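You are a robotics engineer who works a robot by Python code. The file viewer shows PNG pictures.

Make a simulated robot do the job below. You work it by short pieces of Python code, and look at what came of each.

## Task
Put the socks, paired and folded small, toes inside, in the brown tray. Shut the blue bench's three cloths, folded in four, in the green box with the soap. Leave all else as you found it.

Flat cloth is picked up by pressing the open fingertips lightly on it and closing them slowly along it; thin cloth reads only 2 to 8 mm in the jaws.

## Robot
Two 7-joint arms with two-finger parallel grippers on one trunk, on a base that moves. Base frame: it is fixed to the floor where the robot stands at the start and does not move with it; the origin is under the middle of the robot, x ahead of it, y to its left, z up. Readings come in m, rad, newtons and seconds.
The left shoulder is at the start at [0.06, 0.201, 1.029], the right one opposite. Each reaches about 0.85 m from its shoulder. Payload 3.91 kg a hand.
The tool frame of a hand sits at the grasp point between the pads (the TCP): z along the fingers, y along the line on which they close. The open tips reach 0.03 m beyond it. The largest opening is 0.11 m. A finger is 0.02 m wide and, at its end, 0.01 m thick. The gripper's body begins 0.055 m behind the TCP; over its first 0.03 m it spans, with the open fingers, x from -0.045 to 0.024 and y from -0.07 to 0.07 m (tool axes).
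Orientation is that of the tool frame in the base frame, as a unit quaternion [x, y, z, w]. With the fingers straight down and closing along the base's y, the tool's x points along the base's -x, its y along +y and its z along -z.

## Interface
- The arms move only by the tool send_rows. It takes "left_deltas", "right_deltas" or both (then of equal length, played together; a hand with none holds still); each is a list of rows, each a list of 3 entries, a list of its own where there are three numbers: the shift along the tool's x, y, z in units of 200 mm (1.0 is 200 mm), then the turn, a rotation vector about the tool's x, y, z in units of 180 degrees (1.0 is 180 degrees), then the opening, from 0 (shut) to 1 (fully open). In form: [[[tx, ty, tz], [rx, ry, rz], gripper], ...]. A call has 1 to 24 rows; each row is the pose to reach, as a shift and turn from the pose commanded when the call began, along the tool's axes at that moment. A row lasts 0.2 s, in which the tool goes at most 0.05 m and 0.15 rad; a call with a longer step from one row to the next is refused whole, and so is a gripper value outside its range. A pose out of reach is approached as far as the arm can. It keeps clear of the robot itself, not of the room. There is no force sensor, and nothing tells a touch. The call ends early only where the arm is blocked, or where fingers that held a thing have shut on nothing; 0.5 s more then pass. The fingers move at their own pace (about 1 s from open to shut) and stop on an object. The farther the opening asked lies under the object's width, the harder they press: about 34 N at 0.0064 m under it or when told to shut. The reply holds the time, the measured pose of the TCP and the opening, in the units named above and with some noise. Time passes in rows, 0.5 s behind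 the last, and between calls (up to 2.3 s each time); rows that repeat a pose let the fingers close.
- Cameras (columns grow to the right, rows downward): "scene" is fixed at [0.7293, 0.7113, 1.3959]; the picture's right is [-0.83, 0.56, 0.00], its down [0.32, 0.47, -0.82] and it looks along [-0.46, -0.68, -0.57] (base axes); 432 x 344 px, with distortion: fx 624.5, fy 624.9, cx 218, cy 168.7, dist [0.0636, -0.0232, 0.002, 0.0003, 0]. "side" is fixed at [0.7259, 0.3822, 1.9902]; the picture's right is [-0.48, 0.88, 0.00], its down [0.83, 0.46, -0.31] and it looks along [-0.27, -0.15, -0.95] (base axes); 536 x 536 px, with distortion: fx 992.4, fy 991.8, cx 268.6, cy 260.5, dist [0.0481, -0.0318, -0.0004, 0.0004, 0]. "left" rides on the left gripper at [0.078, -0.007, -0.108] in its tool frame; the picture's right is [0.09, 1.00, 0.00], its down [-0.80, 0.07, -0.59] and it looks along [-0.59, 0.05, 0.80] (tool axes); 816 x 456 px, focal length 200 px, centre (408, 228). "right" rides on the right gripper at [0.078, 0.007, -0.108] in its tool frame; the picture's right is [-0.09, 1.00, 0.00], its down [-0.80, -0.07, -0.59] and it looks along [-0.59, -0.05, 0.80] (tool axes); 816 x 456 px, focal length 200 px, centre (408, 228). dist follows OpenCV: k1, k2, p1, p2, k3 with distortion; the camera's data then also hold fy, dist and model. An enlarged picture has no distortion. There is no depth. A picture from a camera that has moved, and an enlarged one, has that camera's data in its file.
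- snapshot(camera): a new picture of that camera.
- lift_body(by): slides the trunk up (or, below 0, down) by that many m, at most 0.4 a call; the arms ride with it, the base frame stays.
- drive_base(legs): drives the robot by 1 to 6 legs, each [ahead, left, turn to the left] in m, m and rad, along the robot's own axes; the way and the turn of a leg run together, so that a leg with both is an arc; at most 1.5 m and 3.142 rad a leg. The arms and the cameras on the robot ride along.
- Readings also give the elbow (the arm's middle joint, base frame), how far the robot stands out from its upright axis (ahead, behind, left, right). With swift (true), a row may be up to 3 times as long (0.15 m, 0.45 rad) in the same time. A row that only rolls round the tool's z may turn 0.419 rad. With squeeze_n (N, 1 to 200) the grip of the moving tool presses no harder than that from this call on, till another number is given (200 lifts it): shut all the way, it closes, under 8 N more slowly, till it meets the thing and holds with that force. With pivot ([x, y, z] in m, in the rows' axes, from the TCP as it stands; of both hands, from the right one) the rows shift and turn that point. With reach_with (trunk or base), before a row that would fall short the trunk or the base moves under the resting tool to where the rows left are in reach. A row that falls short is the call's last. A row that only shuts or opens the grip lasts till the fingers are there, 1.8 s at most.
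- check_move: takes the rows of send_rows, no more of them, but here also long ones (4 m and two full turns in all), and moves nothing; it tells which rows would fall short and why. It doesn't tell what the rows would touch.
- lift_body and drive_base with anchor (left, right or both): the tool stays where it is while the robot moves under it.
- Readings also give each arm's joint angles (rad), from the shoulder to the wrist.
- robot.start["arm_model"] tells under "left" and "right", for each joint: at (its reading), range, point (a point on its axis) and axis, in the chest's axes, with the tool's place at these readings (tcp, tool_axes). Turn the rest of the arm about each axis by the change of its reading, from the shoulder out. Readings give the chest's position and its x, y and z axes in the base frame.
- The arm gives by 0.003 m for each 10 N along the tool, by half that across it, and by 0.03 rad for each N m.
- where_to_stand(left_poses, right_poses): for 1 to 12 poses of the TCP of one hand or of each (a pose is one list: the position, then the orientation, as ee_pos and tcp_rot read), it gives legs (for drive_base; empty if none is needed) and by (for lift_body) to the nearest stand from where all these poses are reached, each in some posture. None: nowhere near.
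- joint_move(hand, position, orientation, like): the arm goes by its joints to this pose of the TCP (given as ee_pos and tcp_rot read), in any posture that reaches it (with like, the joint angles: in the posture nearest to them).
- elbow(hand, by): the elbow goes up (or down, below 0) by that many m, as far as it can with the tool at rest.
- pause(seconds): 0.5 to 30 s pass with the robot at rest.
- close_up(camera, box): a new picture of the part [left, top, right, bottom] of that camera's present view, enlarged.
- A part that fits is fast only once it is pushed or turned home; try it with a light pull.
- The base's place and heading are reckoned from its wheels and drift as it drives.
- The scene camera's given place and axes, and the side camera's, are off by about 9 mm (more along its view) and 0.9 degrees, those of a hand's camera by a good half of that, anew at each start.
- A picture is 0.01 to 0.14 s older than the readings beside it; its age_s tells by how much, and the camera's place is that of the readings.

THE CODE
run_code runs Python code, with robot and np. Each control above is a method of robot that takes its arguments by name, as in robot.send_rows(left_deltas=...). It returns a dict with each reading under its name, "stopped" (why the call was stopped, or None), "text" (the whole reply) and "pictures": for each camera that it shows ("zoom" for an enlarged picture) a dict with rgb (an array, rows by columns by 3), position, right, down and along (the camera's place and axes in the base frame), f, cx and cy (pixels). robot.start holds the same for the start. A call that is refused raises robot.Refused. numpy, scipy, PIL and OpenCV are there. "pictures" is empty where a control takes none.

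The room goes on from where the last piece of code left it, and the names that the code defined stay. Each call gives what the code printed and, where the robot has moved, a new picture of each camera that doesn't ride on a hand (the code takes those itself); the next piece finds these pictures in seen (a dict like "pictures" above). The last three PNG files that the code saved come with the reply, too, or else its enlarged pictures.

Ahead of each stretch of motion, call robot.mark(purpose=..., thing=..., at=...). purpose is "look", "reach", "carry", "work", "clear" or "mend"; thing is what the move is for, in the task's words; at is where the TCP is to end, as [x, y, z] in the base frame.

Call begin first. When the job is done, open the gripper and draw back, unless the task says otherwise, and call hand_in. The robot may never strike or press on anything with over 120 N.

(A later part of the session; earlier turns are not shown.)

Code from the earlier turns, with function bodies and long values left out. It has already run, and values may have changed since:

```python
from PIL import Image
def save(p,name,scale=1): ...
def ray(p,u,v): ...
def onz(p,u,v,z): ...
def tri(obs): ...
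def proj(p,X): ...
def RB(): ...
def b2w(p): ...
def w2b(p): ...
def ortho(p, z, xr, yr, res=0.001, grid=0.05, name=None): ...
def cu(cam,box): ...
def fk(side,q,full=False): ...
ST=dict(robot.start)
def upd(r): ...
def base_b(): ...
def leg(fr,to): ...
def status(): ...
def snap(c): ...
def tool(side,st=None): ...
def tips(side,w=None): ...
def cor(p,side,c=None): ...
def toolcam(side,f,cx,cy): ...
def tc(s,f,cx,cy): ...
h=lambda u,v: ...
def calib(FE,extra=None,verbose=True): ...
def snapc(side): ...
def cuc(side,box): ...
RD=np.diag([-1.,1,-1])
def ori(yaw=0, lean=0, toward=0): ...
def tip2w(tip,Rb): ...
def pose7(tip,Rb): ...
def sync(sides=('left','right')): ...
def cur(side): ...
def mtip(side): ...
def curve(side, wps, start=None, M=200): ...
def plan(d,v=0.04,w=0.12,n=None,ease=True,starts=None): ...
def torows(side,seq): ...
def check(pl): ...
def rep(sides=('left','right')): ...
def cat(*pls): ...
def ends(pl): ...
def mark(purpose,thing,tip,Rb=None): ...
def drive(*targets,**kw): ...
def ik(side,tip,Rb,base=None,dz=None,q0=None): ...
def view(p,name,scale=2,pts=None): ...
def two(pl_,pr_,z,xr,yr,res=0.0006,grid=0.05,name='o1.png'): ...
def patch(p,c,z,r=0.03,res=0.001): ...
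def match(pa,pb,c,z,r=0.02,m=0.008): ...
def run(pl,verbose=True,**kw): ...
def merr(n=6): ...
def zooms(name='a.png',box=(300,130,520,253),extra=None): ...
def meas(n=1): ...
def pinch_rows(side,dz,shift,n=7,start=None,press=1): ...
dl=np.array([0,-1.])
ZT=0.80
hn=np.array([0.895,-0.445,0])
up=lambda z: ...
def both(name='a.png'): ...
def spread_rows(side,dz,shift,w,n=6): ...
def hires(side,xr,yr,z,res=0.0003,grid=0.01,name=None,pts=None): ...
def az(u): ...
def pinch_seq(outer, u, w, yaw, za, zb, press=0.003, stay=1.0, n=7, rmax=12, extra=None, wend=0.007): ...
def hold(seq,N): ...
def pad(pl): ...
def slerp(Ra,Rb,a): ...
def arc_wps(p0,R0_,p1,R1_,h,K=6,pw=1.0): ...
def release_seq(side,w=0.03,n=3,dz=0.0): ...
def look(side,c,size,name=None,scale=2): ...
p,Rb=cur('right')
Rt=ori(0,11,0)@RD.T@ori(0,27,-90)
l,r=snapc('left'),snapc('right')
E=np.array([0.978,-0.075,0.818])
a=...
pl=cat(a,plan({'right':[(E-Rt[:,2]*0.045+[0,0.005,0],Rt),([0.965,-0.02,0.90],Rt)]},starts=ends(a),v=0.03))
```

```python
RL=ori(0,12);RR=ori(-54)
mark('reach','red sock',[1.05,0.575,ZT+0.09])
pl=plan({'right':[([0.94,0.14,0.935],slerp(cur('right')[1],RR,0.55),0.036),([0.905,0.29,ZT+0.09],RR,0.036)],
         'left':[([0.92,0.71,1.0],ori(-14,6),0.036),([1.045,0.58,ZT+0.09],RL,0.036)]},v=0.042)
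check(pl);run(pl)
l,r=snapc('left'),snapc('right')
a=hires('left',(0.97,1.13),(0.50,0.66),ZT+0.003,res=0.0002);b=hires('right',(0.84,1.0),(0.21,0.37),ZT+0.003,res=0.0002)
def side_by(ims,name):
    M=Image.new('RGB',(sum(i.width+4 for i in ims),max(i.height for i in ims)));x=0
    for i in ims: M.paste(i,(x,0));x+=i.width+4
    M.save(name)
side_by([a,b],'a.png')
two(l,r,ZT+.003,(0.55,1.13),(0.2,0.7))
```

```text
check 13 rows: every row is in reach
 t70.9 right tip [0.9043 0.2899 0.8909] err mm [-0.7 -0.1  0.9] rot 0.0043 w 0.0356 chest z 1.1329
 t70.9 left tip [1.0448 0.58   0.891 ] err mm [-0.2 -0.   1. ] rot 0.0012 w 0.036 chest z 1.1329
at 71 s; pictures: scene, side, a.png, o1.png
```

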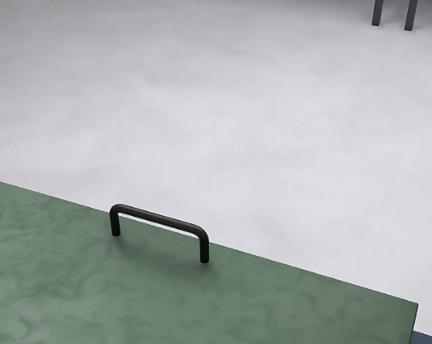

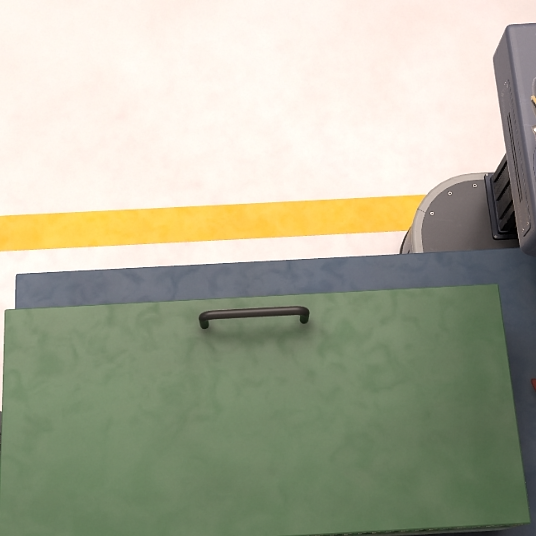

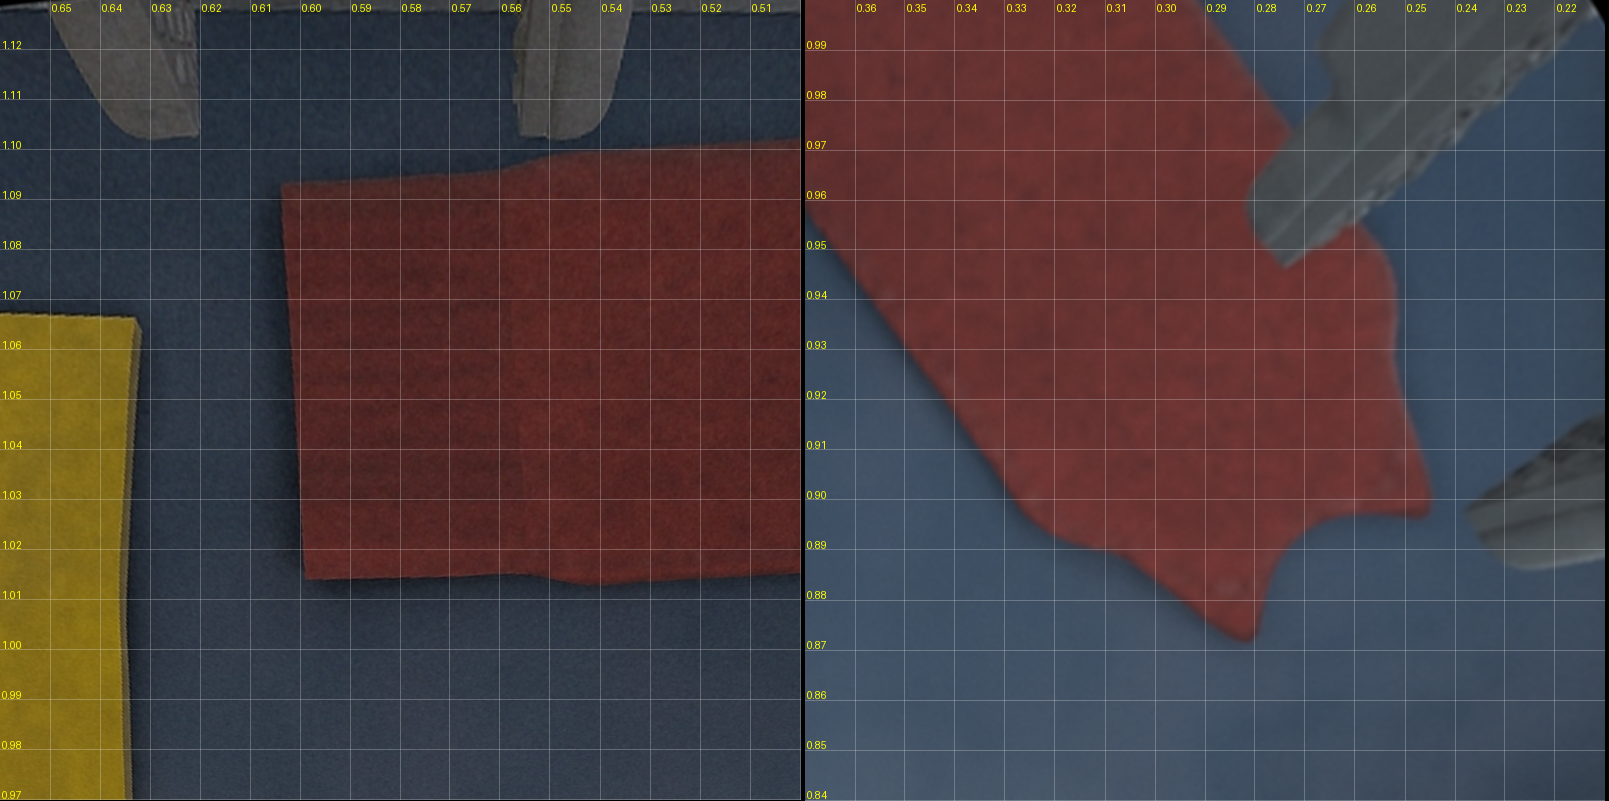

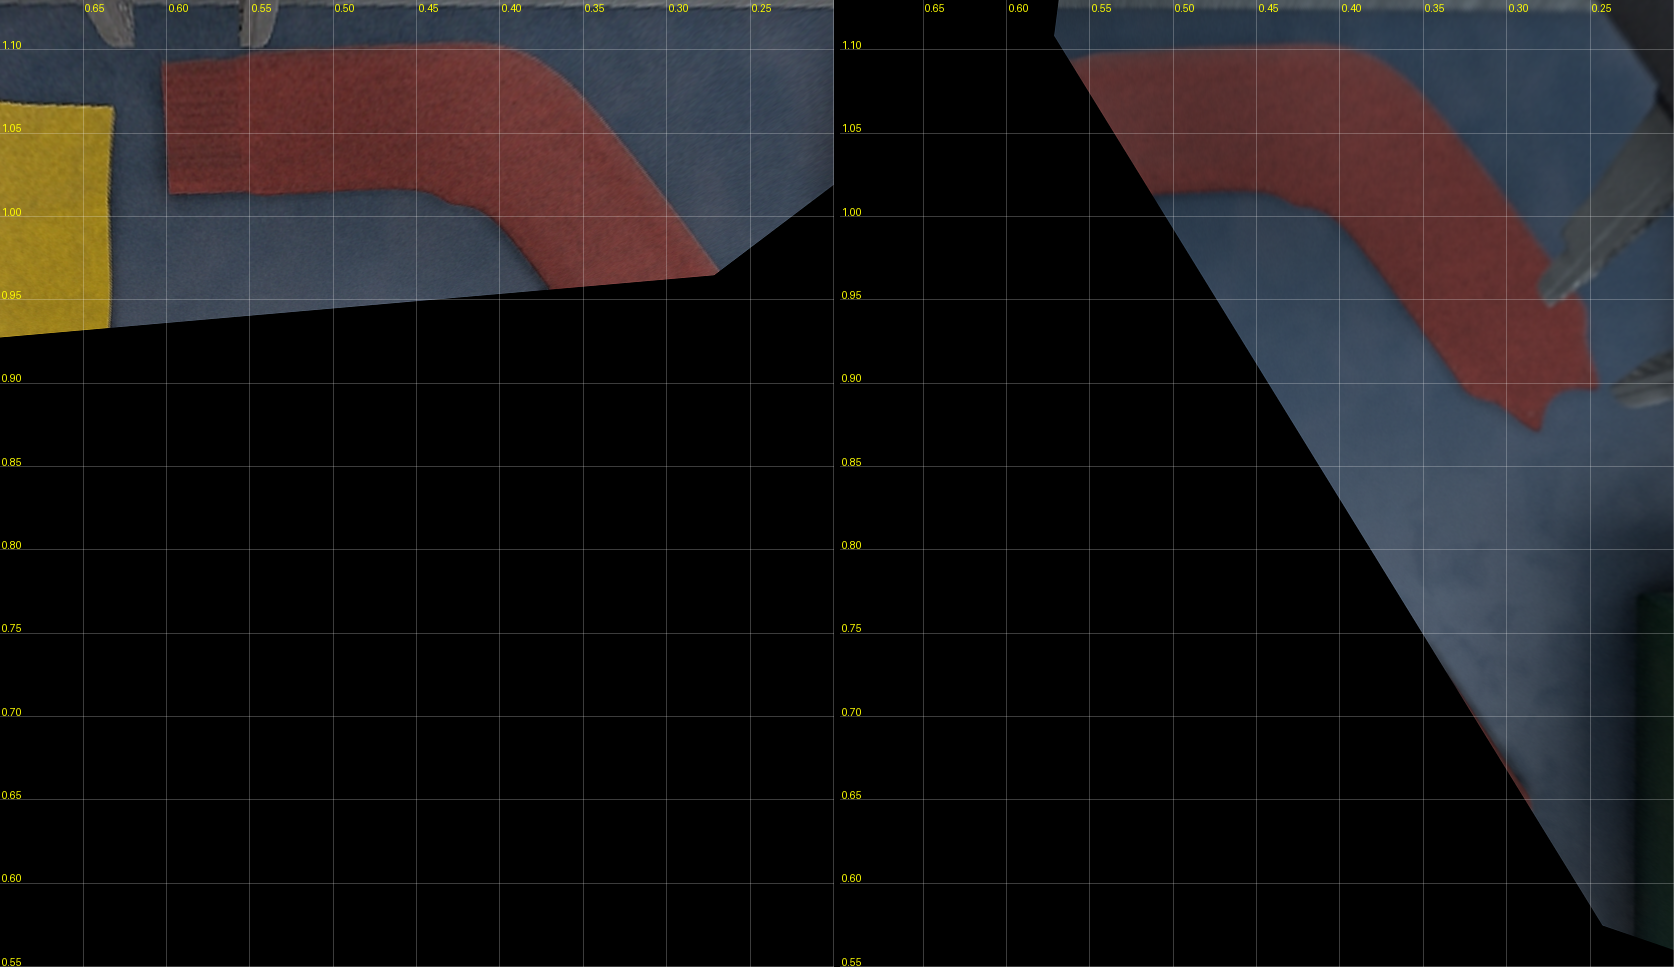

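```python
ur=np.array([0.815,0.58])
fl,sl=pinch_seq([1.053,0.594],[0.03,-1],0.036,1.5,0.8022,0.8022,extra=(12,0),n=6,wend=0.005)
fr,sr=pinch_seq([0.9005,0.2775],ur,0.036,-54.5,0.8024,0.8024,n=6,wend=0.005)
mark('reach','red sock',sl[-1][0])
a=plan({'left':[(fl[0]+up(0.025),fl[1],fl[2]),(fl[0],)],'right':[(fr[0]+up(0.025),fr[1],fr[2]),(fr[0],)]},v=0.025)
pl=cat(a,{'left':[a['left'][-1]]+sl,'right':[a['right'][-1]]+sr});check(pl);run(pl);zooms()
```

```text
check 15 rows: every row is in reach
 t74.7 left tip [1.0549 0.5617 0.8043] err mm [0.9 1.2 3. ] rot 0.0061 w 0.0028 chest z 1.1329
 t74.7 right tip [0.9276 0.2968 0.8024] err mm [-0.2 -0.2  3. ] rot 0.0045 w 0.0032 chest z 1.1329
at 75 s; pictures: scene, side, a.png
```

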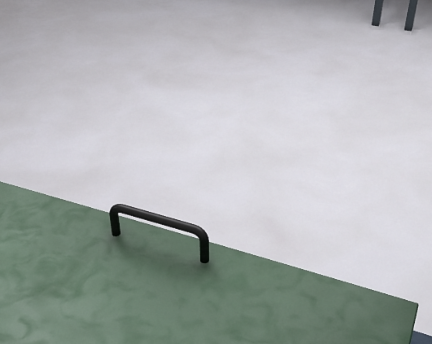

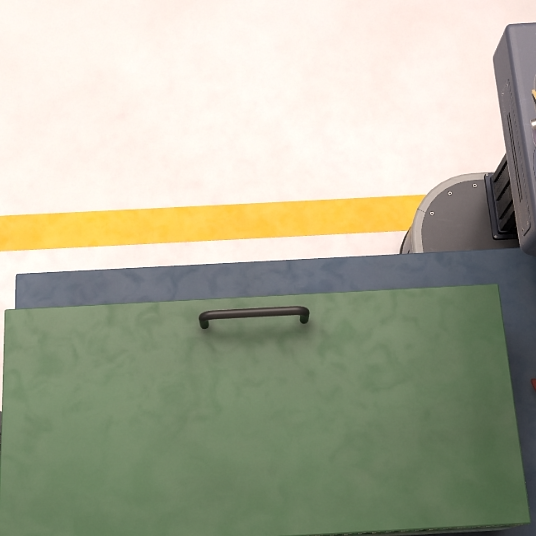

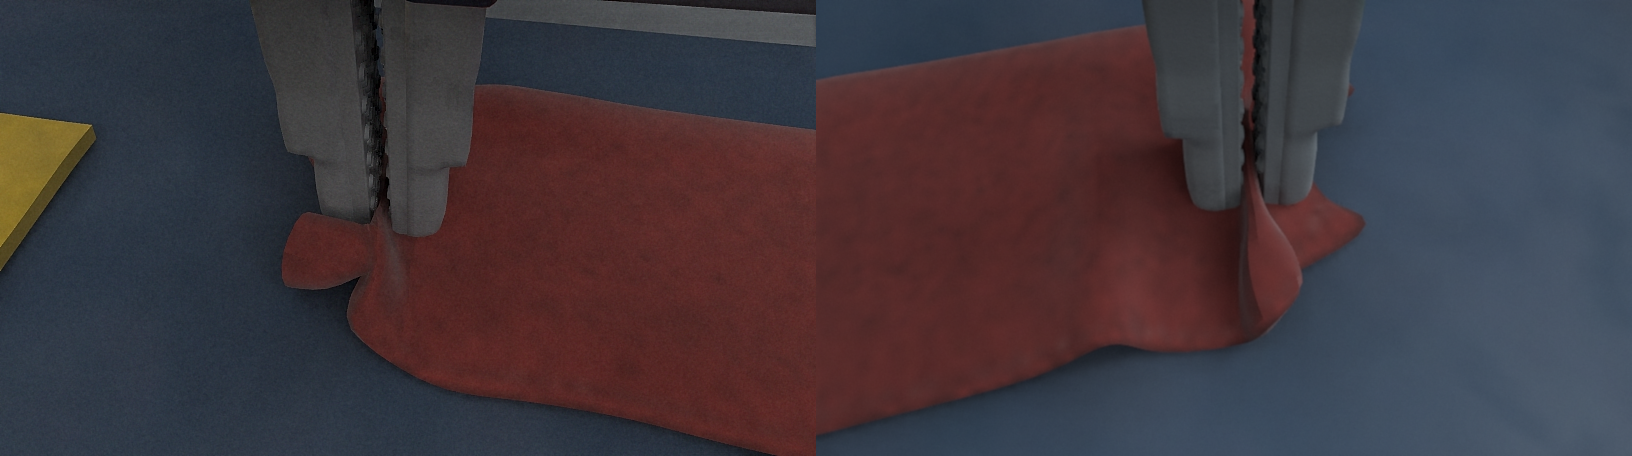

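```python
A={s:np.r_[mtip(s)[:2],ZT] for s in ('left','right')}
T={'left':A['left']+[-0.284,0.028,0],'right':A['right']+[-0.293,0.034,0]}
RL2=ori(0,0);RR=ori(-53.5)
mark('carry','red sock',T['left']+up(0.008))
def lay(s,Rm): return [(T[s]+hn*0.085+up(0.108),Rm),(T[s]+hn*0.056+up(0.066),),(T[s]+hn*0.024+up(0.03),),(T[s]+up(0.008),)]
pl=plan({'left':[(A['left']+up(0.07)+[-0.008,0,0],),(A['left']+up(0.13)+[-0.07,0.0,0],)]+lay('left',RL2),
         'right':[(A['right']+up(0.07)+[-0.008,0.002,0],),(A['right']+up(0.13)+[-0.07,0.005,0],)]+lay('right',RR)},v=0.027)
check(pl)
```

```text
check 18 rows: every row is in reach
at 75 s; pictures: scene, side
```

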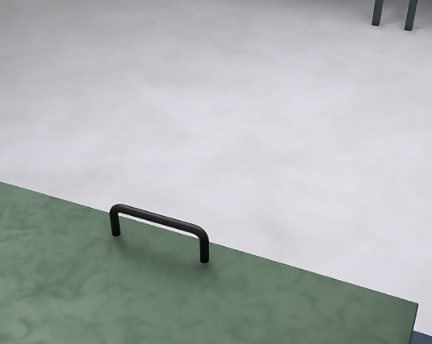

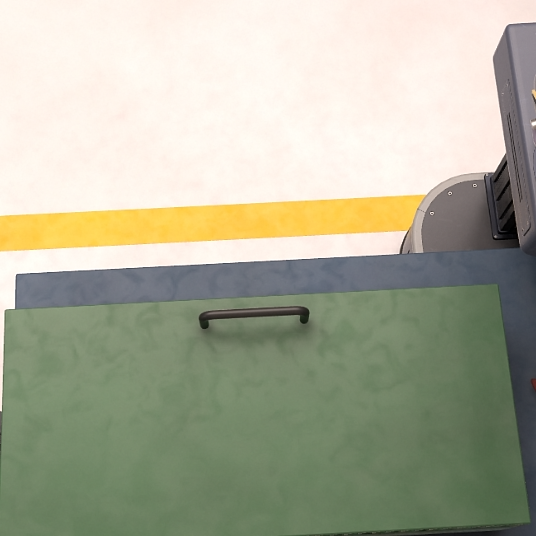

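```python
def lay(s,Rm): return [(T[s]+hn*0.09+up(0.122),Rm),(T[s]+hn*0.058+up(0.07),),(T[s]+hn*0.024+up(0.03),),(T[s]+up(0.007),)]
pl=plan({'left':[(A['left']+up(0.075)+[-0.008,0,0],),(A['left']+up(0.138)+[-0.07,0.0,0],)]+lay('left',RL2),
         'right':[(A['right']+up(0.075)+[-0.008,0.002,0],),(A['right']+up(0.138)+[-0.07,0.005,0],)]+lay('right',RR)},v=0.024)
run(pl)
l,r=both('a.png');two(l,r,ZT+.005,(0.55,0.88),(0.22,0.68),res=0.0005)
```

```text
t79.9 left tip [0.7712 0.5901 0.8071] err mm [0.2 0.4 0.1] rot 0.0057 w 0.0026 chest z 1.1329
 t79.9 right tip [0.6346 0.3304 0.8067] err mm [-0.  -0.3 -0.3] rot 0.0029 w 0.0032 chest z 1.1329
at 80 s; pictures: scene, side, a.png, o1.png
```

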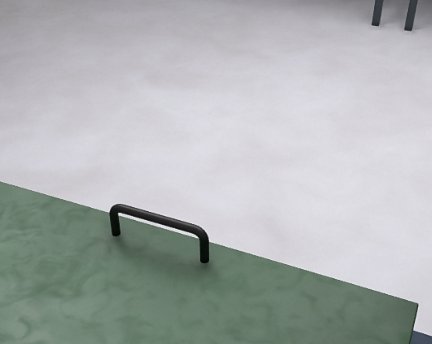

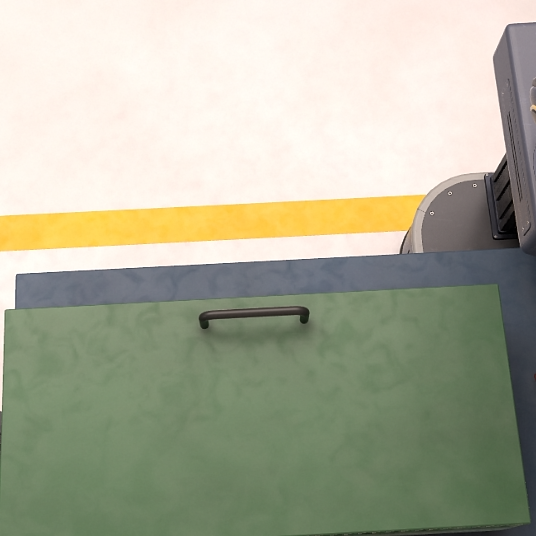

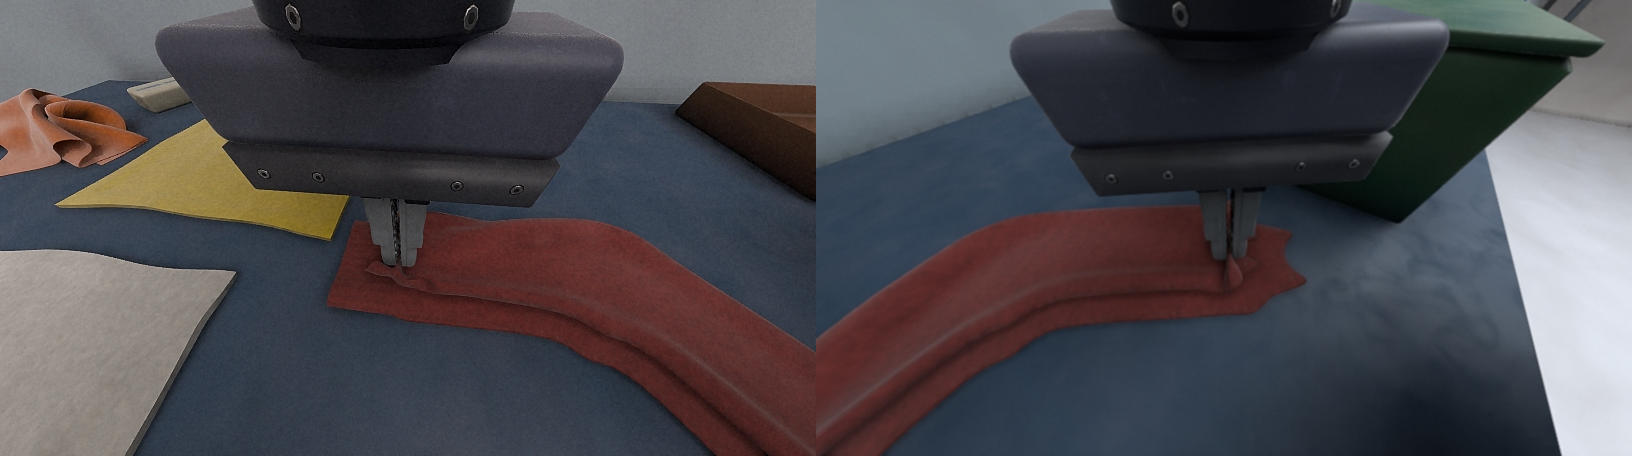

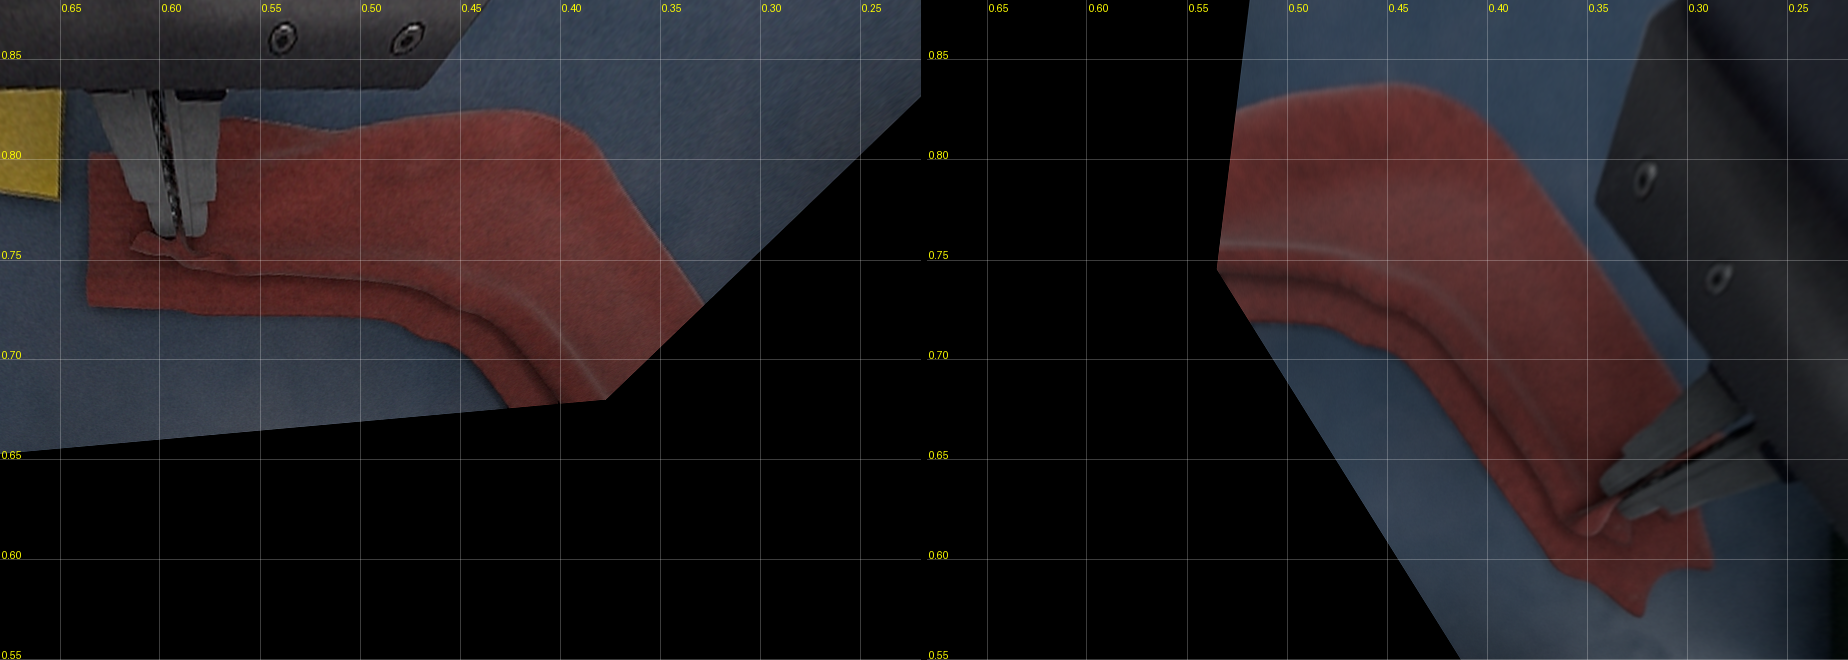

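```python
mark('carry','red sock',T['left']+[-0.012,0.006,0.007])
pl=plan({'left':[(T['left']+[-0.011,0.008,0.009],)],'right':[(T['right']+[-0.013,0.003,0.009],)]},v=0.006)
run(pl)
mark('clear','red sock',T['left']+up(0.045))
pl={'left':spread_rows('left',-0.0045,-dl*0.015,0.038),'right':spread_rows('right',-0.0045,-ur*0.015,0.038)}
e=ends(pl)
pl=cat(pl,plan({s:[(e[s][0]+up(0.04),)] for s in e},starts=e,v=0.025))
run(pl)
l,r=both('a.png');two(l,r,ZT+.005,(0.55,0.88),(0.22,0.68),res=0.0005)
zooms('b.png',box=(280,100,540,246))
```

```text
t81.1 left tip [0.7608 0.5977 0.8091] err mm [ 0.9 -0.   0.1] rot 0.0059 w 0.0028 chest z 1.1329
 t81.1 right tip [0.6216 0.3339 0.8083] err mm [-0.   0.2 -0.7] rot 0.0029 w 0.0032 chest z 1.1329
 t84.3 left tip [0.7604 0.6121 0.844 ] err mm [ 0.5 -0.6 -0.5] rot 0.0018 w 0.038 chest z 1.1329
 t84.3 right tip [0.6093 0.3255 0.8435] err mm [-0.1  0.4 -1. ] rot 0.0064 w 0.0382 chest z 1.1329
at 84 s; pictures: scene, side, a.png, o1.png, b.png
```

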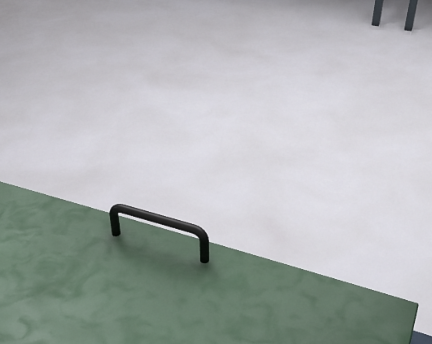

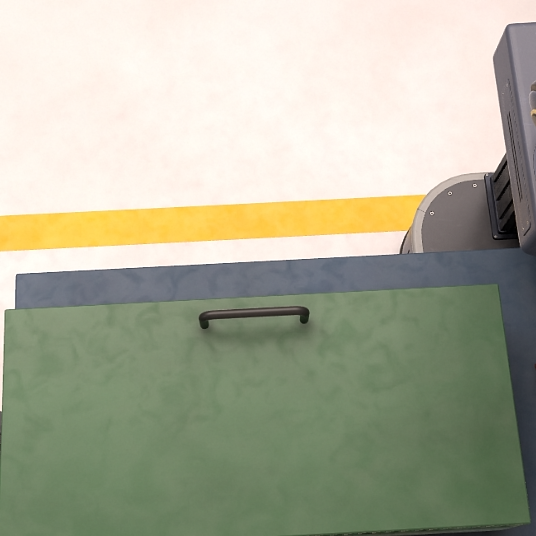

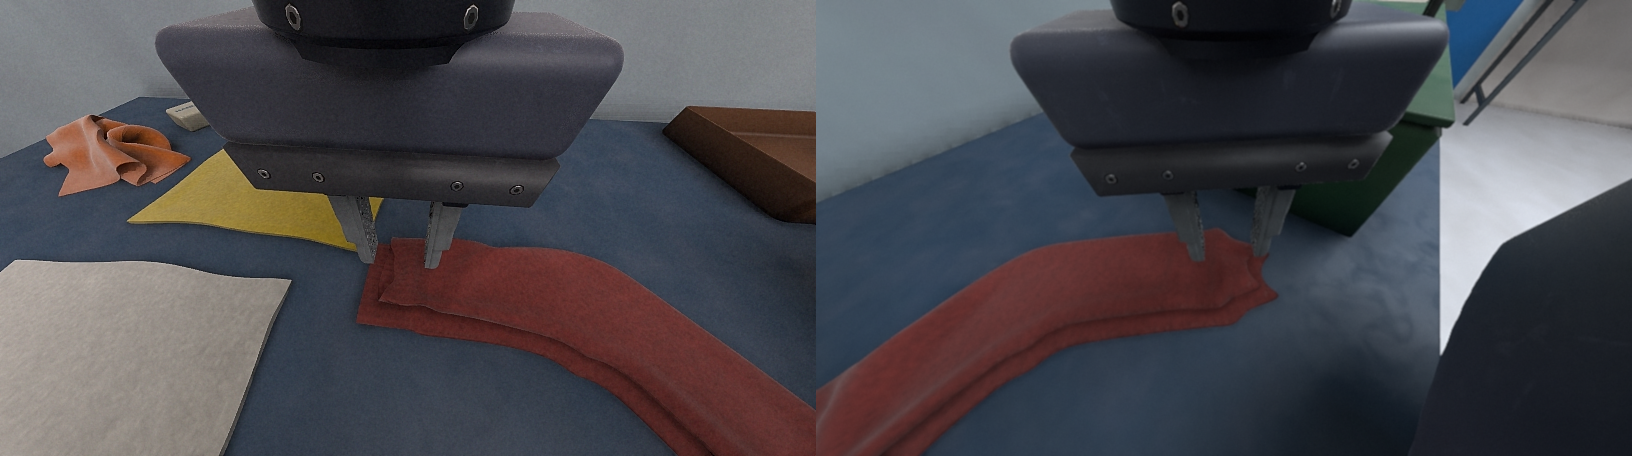

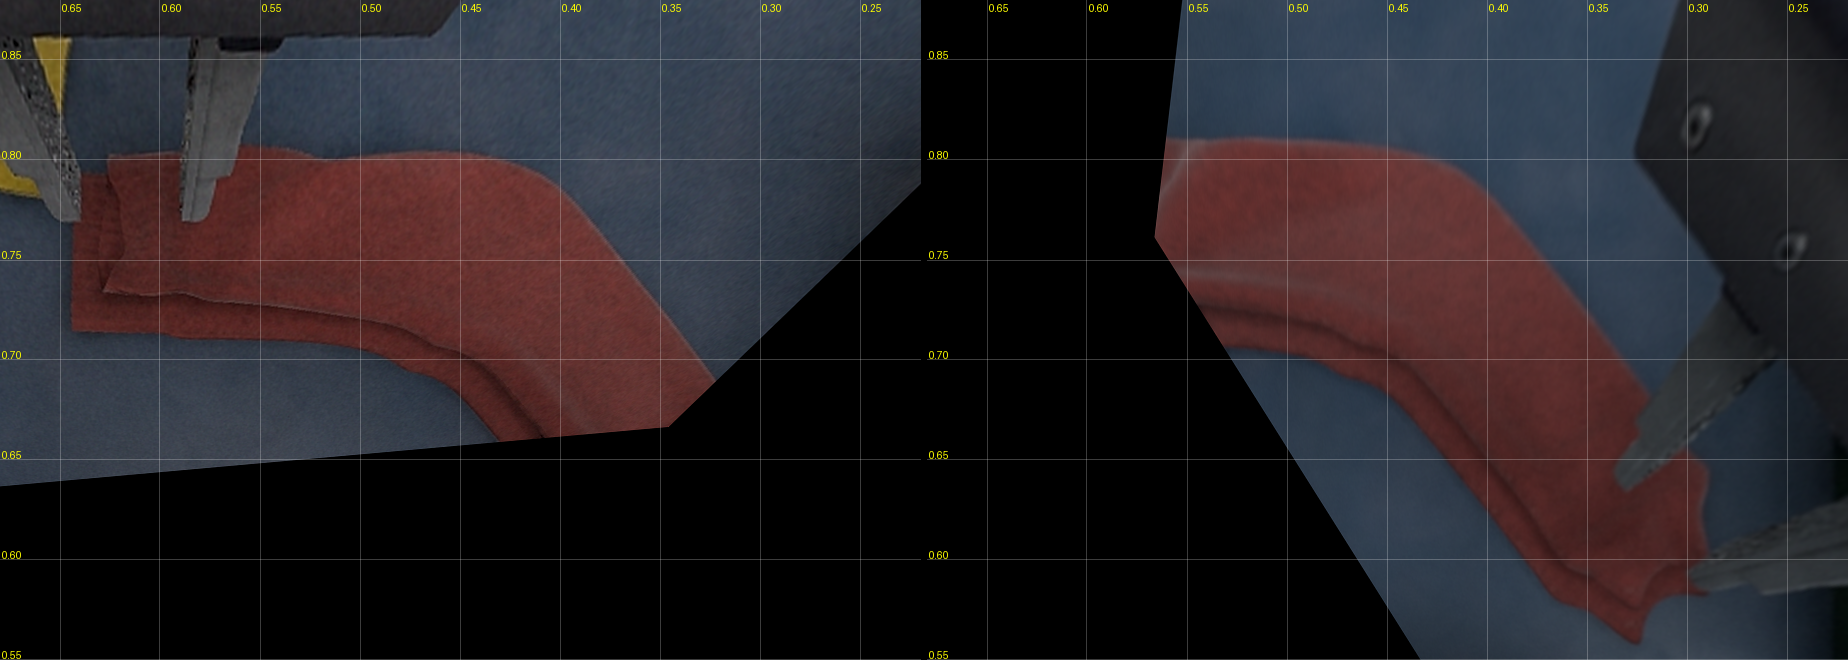

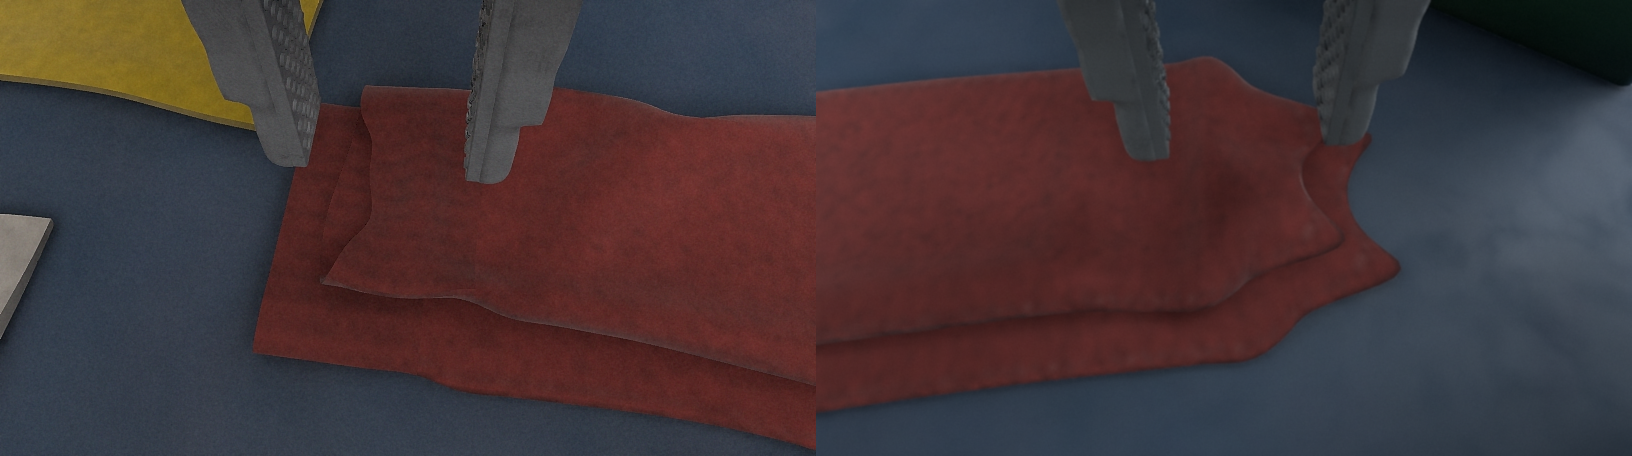

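```python
a=hires('left',(0.68,0.84),(0.53,0.69),ZT+0.003,res=0.0002);b=hires('right',(0.54,0.70),(0.26,0.42),ZT+0.003,res=0.0002)
side_by([a,b],'a.png')
```

```text
at 84 s; pictures: a.png
```

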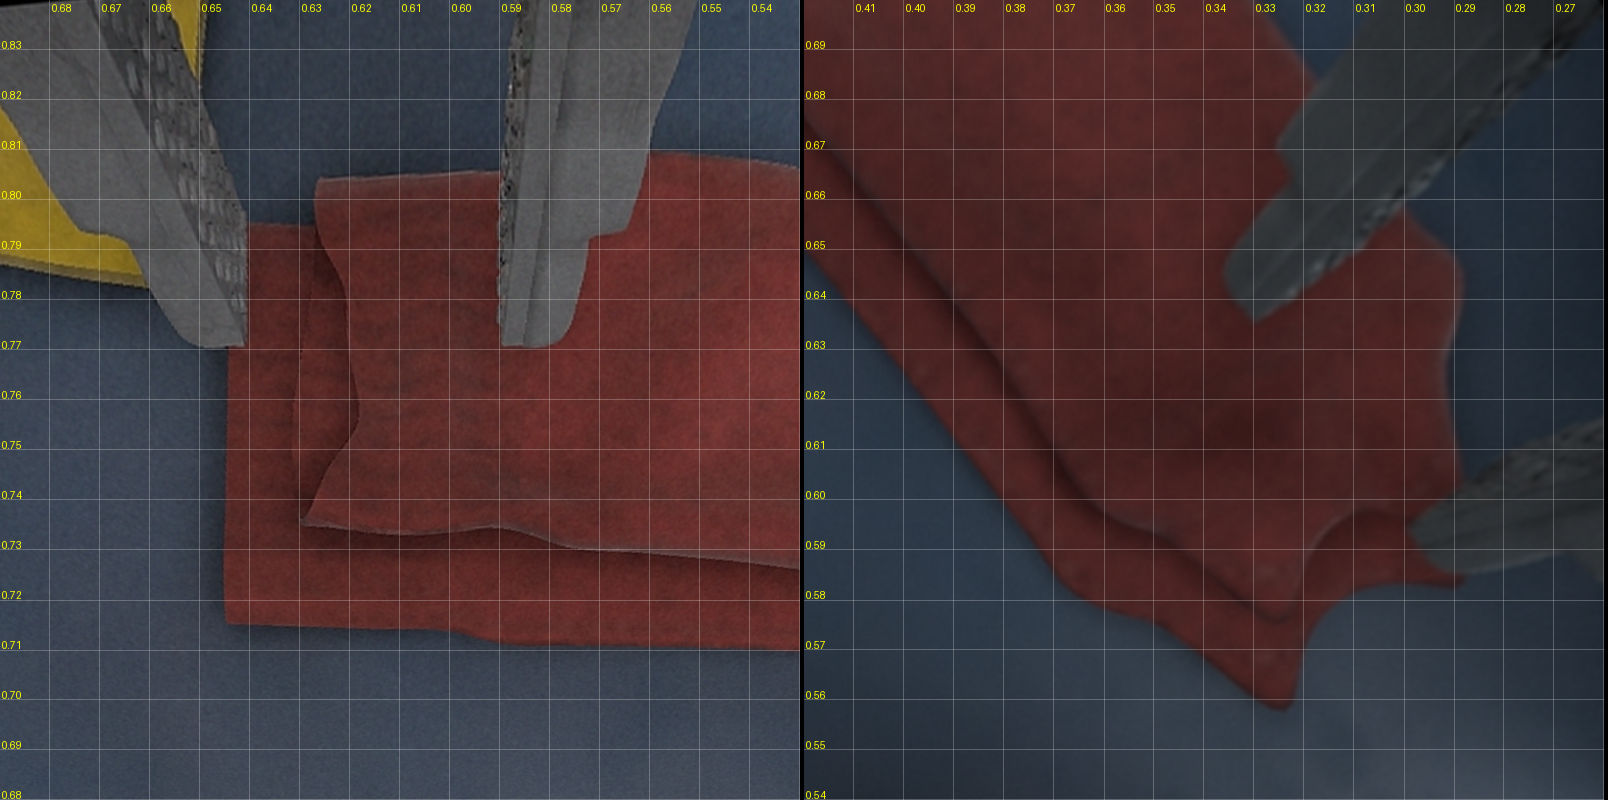

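```python
u=np.array([0.775,0.635])
first,seq=pinch_seq([0.599,0.326],u,0.046,-50.7,0.8041,0.8041)
mark('reach','red socks',seq[-1][0])
a=plan({'right':[(first[0]+up(0.018),first[1],first[2]),(first[0],)]},v=0.015)['right']
b=plan({'left':[([0.76,0.68,ZT+0.12],ori(-8)),([0.74,0.89,ZT+0.22],ori(-30))]},v=0.035)['left']
pl=pad({'right':a+[a[-1]]+seq,'left':b});check(pl);run(pl)
look('right',[0.63,0.35,0.81],0.22,'a.png');
```

```text
check 15 rows: every row is in reach
 t88.2 right tip [0.6302 0.3531 0.8039] err mm [-1.6  0.2  2.8] rot 0.0039 w 0.0048 chest z 1.1329
 t88.2 left tip [0.7395 0.8897 1.0204] err mm [-0.5 -0.3  0.4] rot 0.0022 w 0.038 chest z 1.1329
at 88 s; pictures: scene, side, a.png
```

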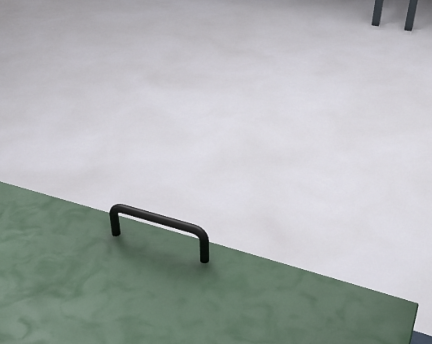

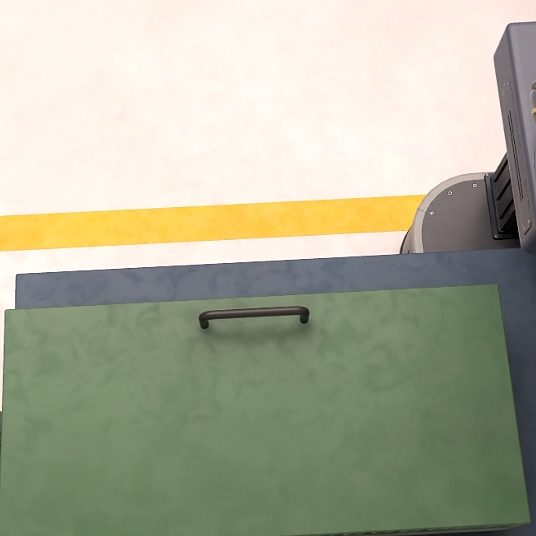

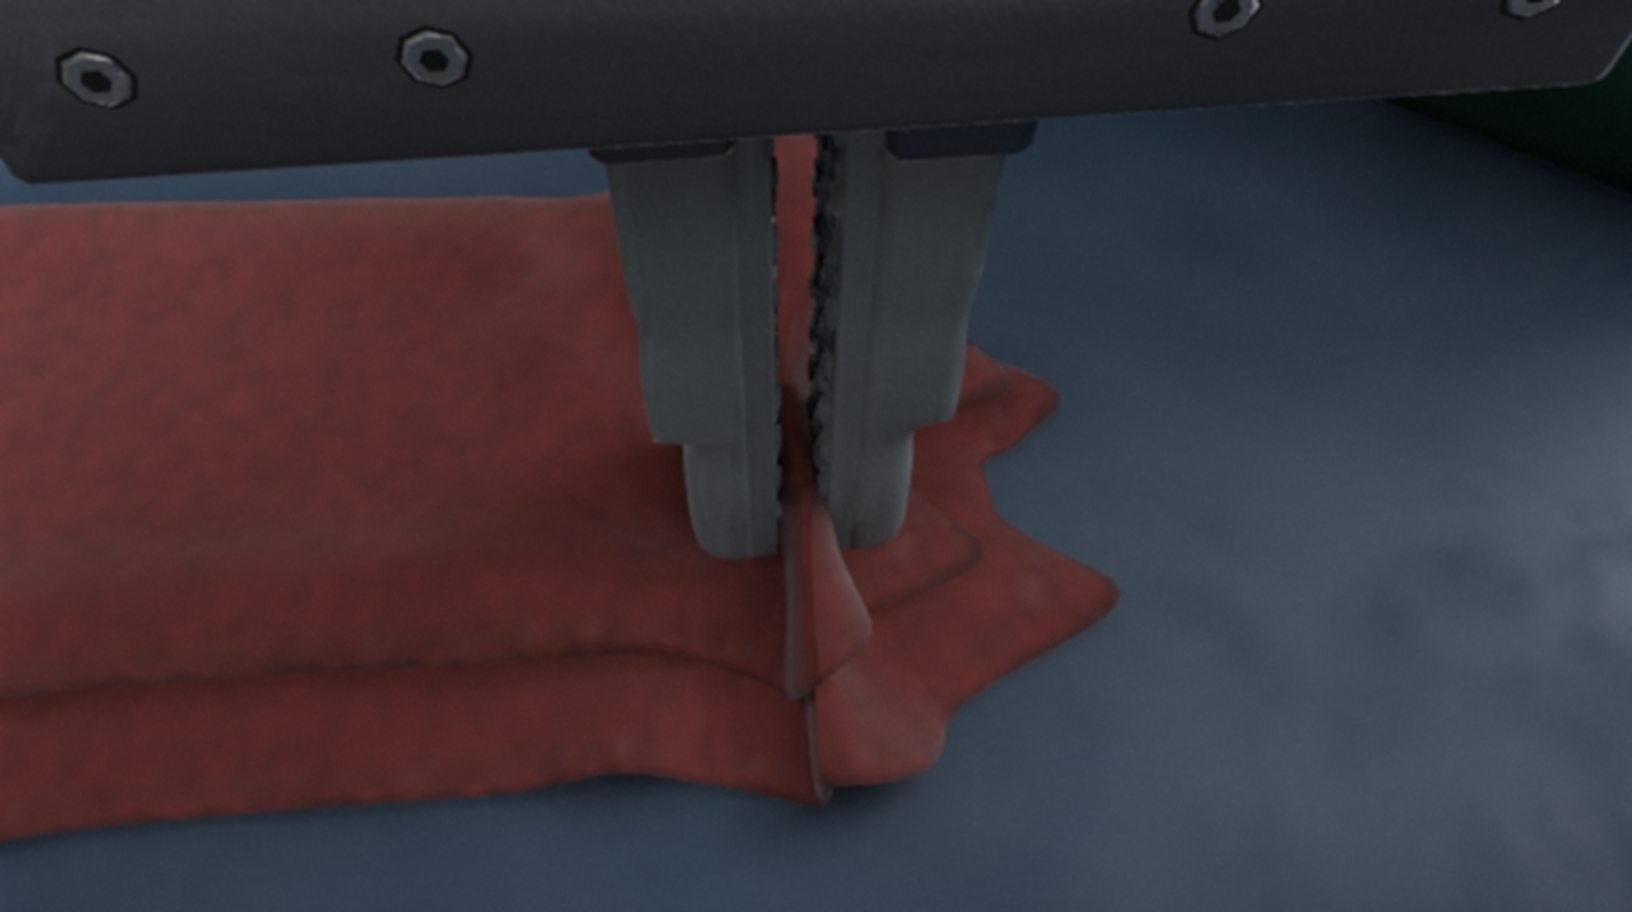

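```python
p0=mtip('right');R0_=cur('right')[1]
G1=np.array([0.764,0.546,0.824]);R1_=ori(-8,28,-98)
mark('work','red socks',G1,R1_)
pl=plan({'right':arc_wps(p0,R0_,G1,R1_,0.07)},v=0.025,w=0.09);check(pl);run(pl)
look('right',[0.76,0.53,0.81],0.3,'b.png')
mark('clear','red socks',[0.76,0.615,0.868])
a={'right':release_seq('right',0.026,3)}
pl=cat(a,plan({'right':[(G1-R1_[:,2]*0.035+[0,0.004,0],R1_),([0.758,0.615,0.87],ori(0),0.04)]},starts=ends(a),v=0.025))
run(pl)
hires('right',(0.67,0.85),(0.37,0.69),ZT+0.006,res=0.0002,name='o1.png')
look('left',[0.76,0.55,0.81],0.36,'a.png');
```

```text
check 14 rows: every row is in reach
 t91.9 right tip [0.7633 0.5466 0.8244] err mm [-0.7  0.6  0.4] rot 0.0052 w 0.0044 chest z 1.1329
 t95.0 right tip [0.7575 0.615  0.8706] err mm [-0.5  0.   0.6] rot 0.0029 w 0.0394 chest z 1.1329
at 95 s; pictures: scene, side, b.png, o1.png, a.png
```

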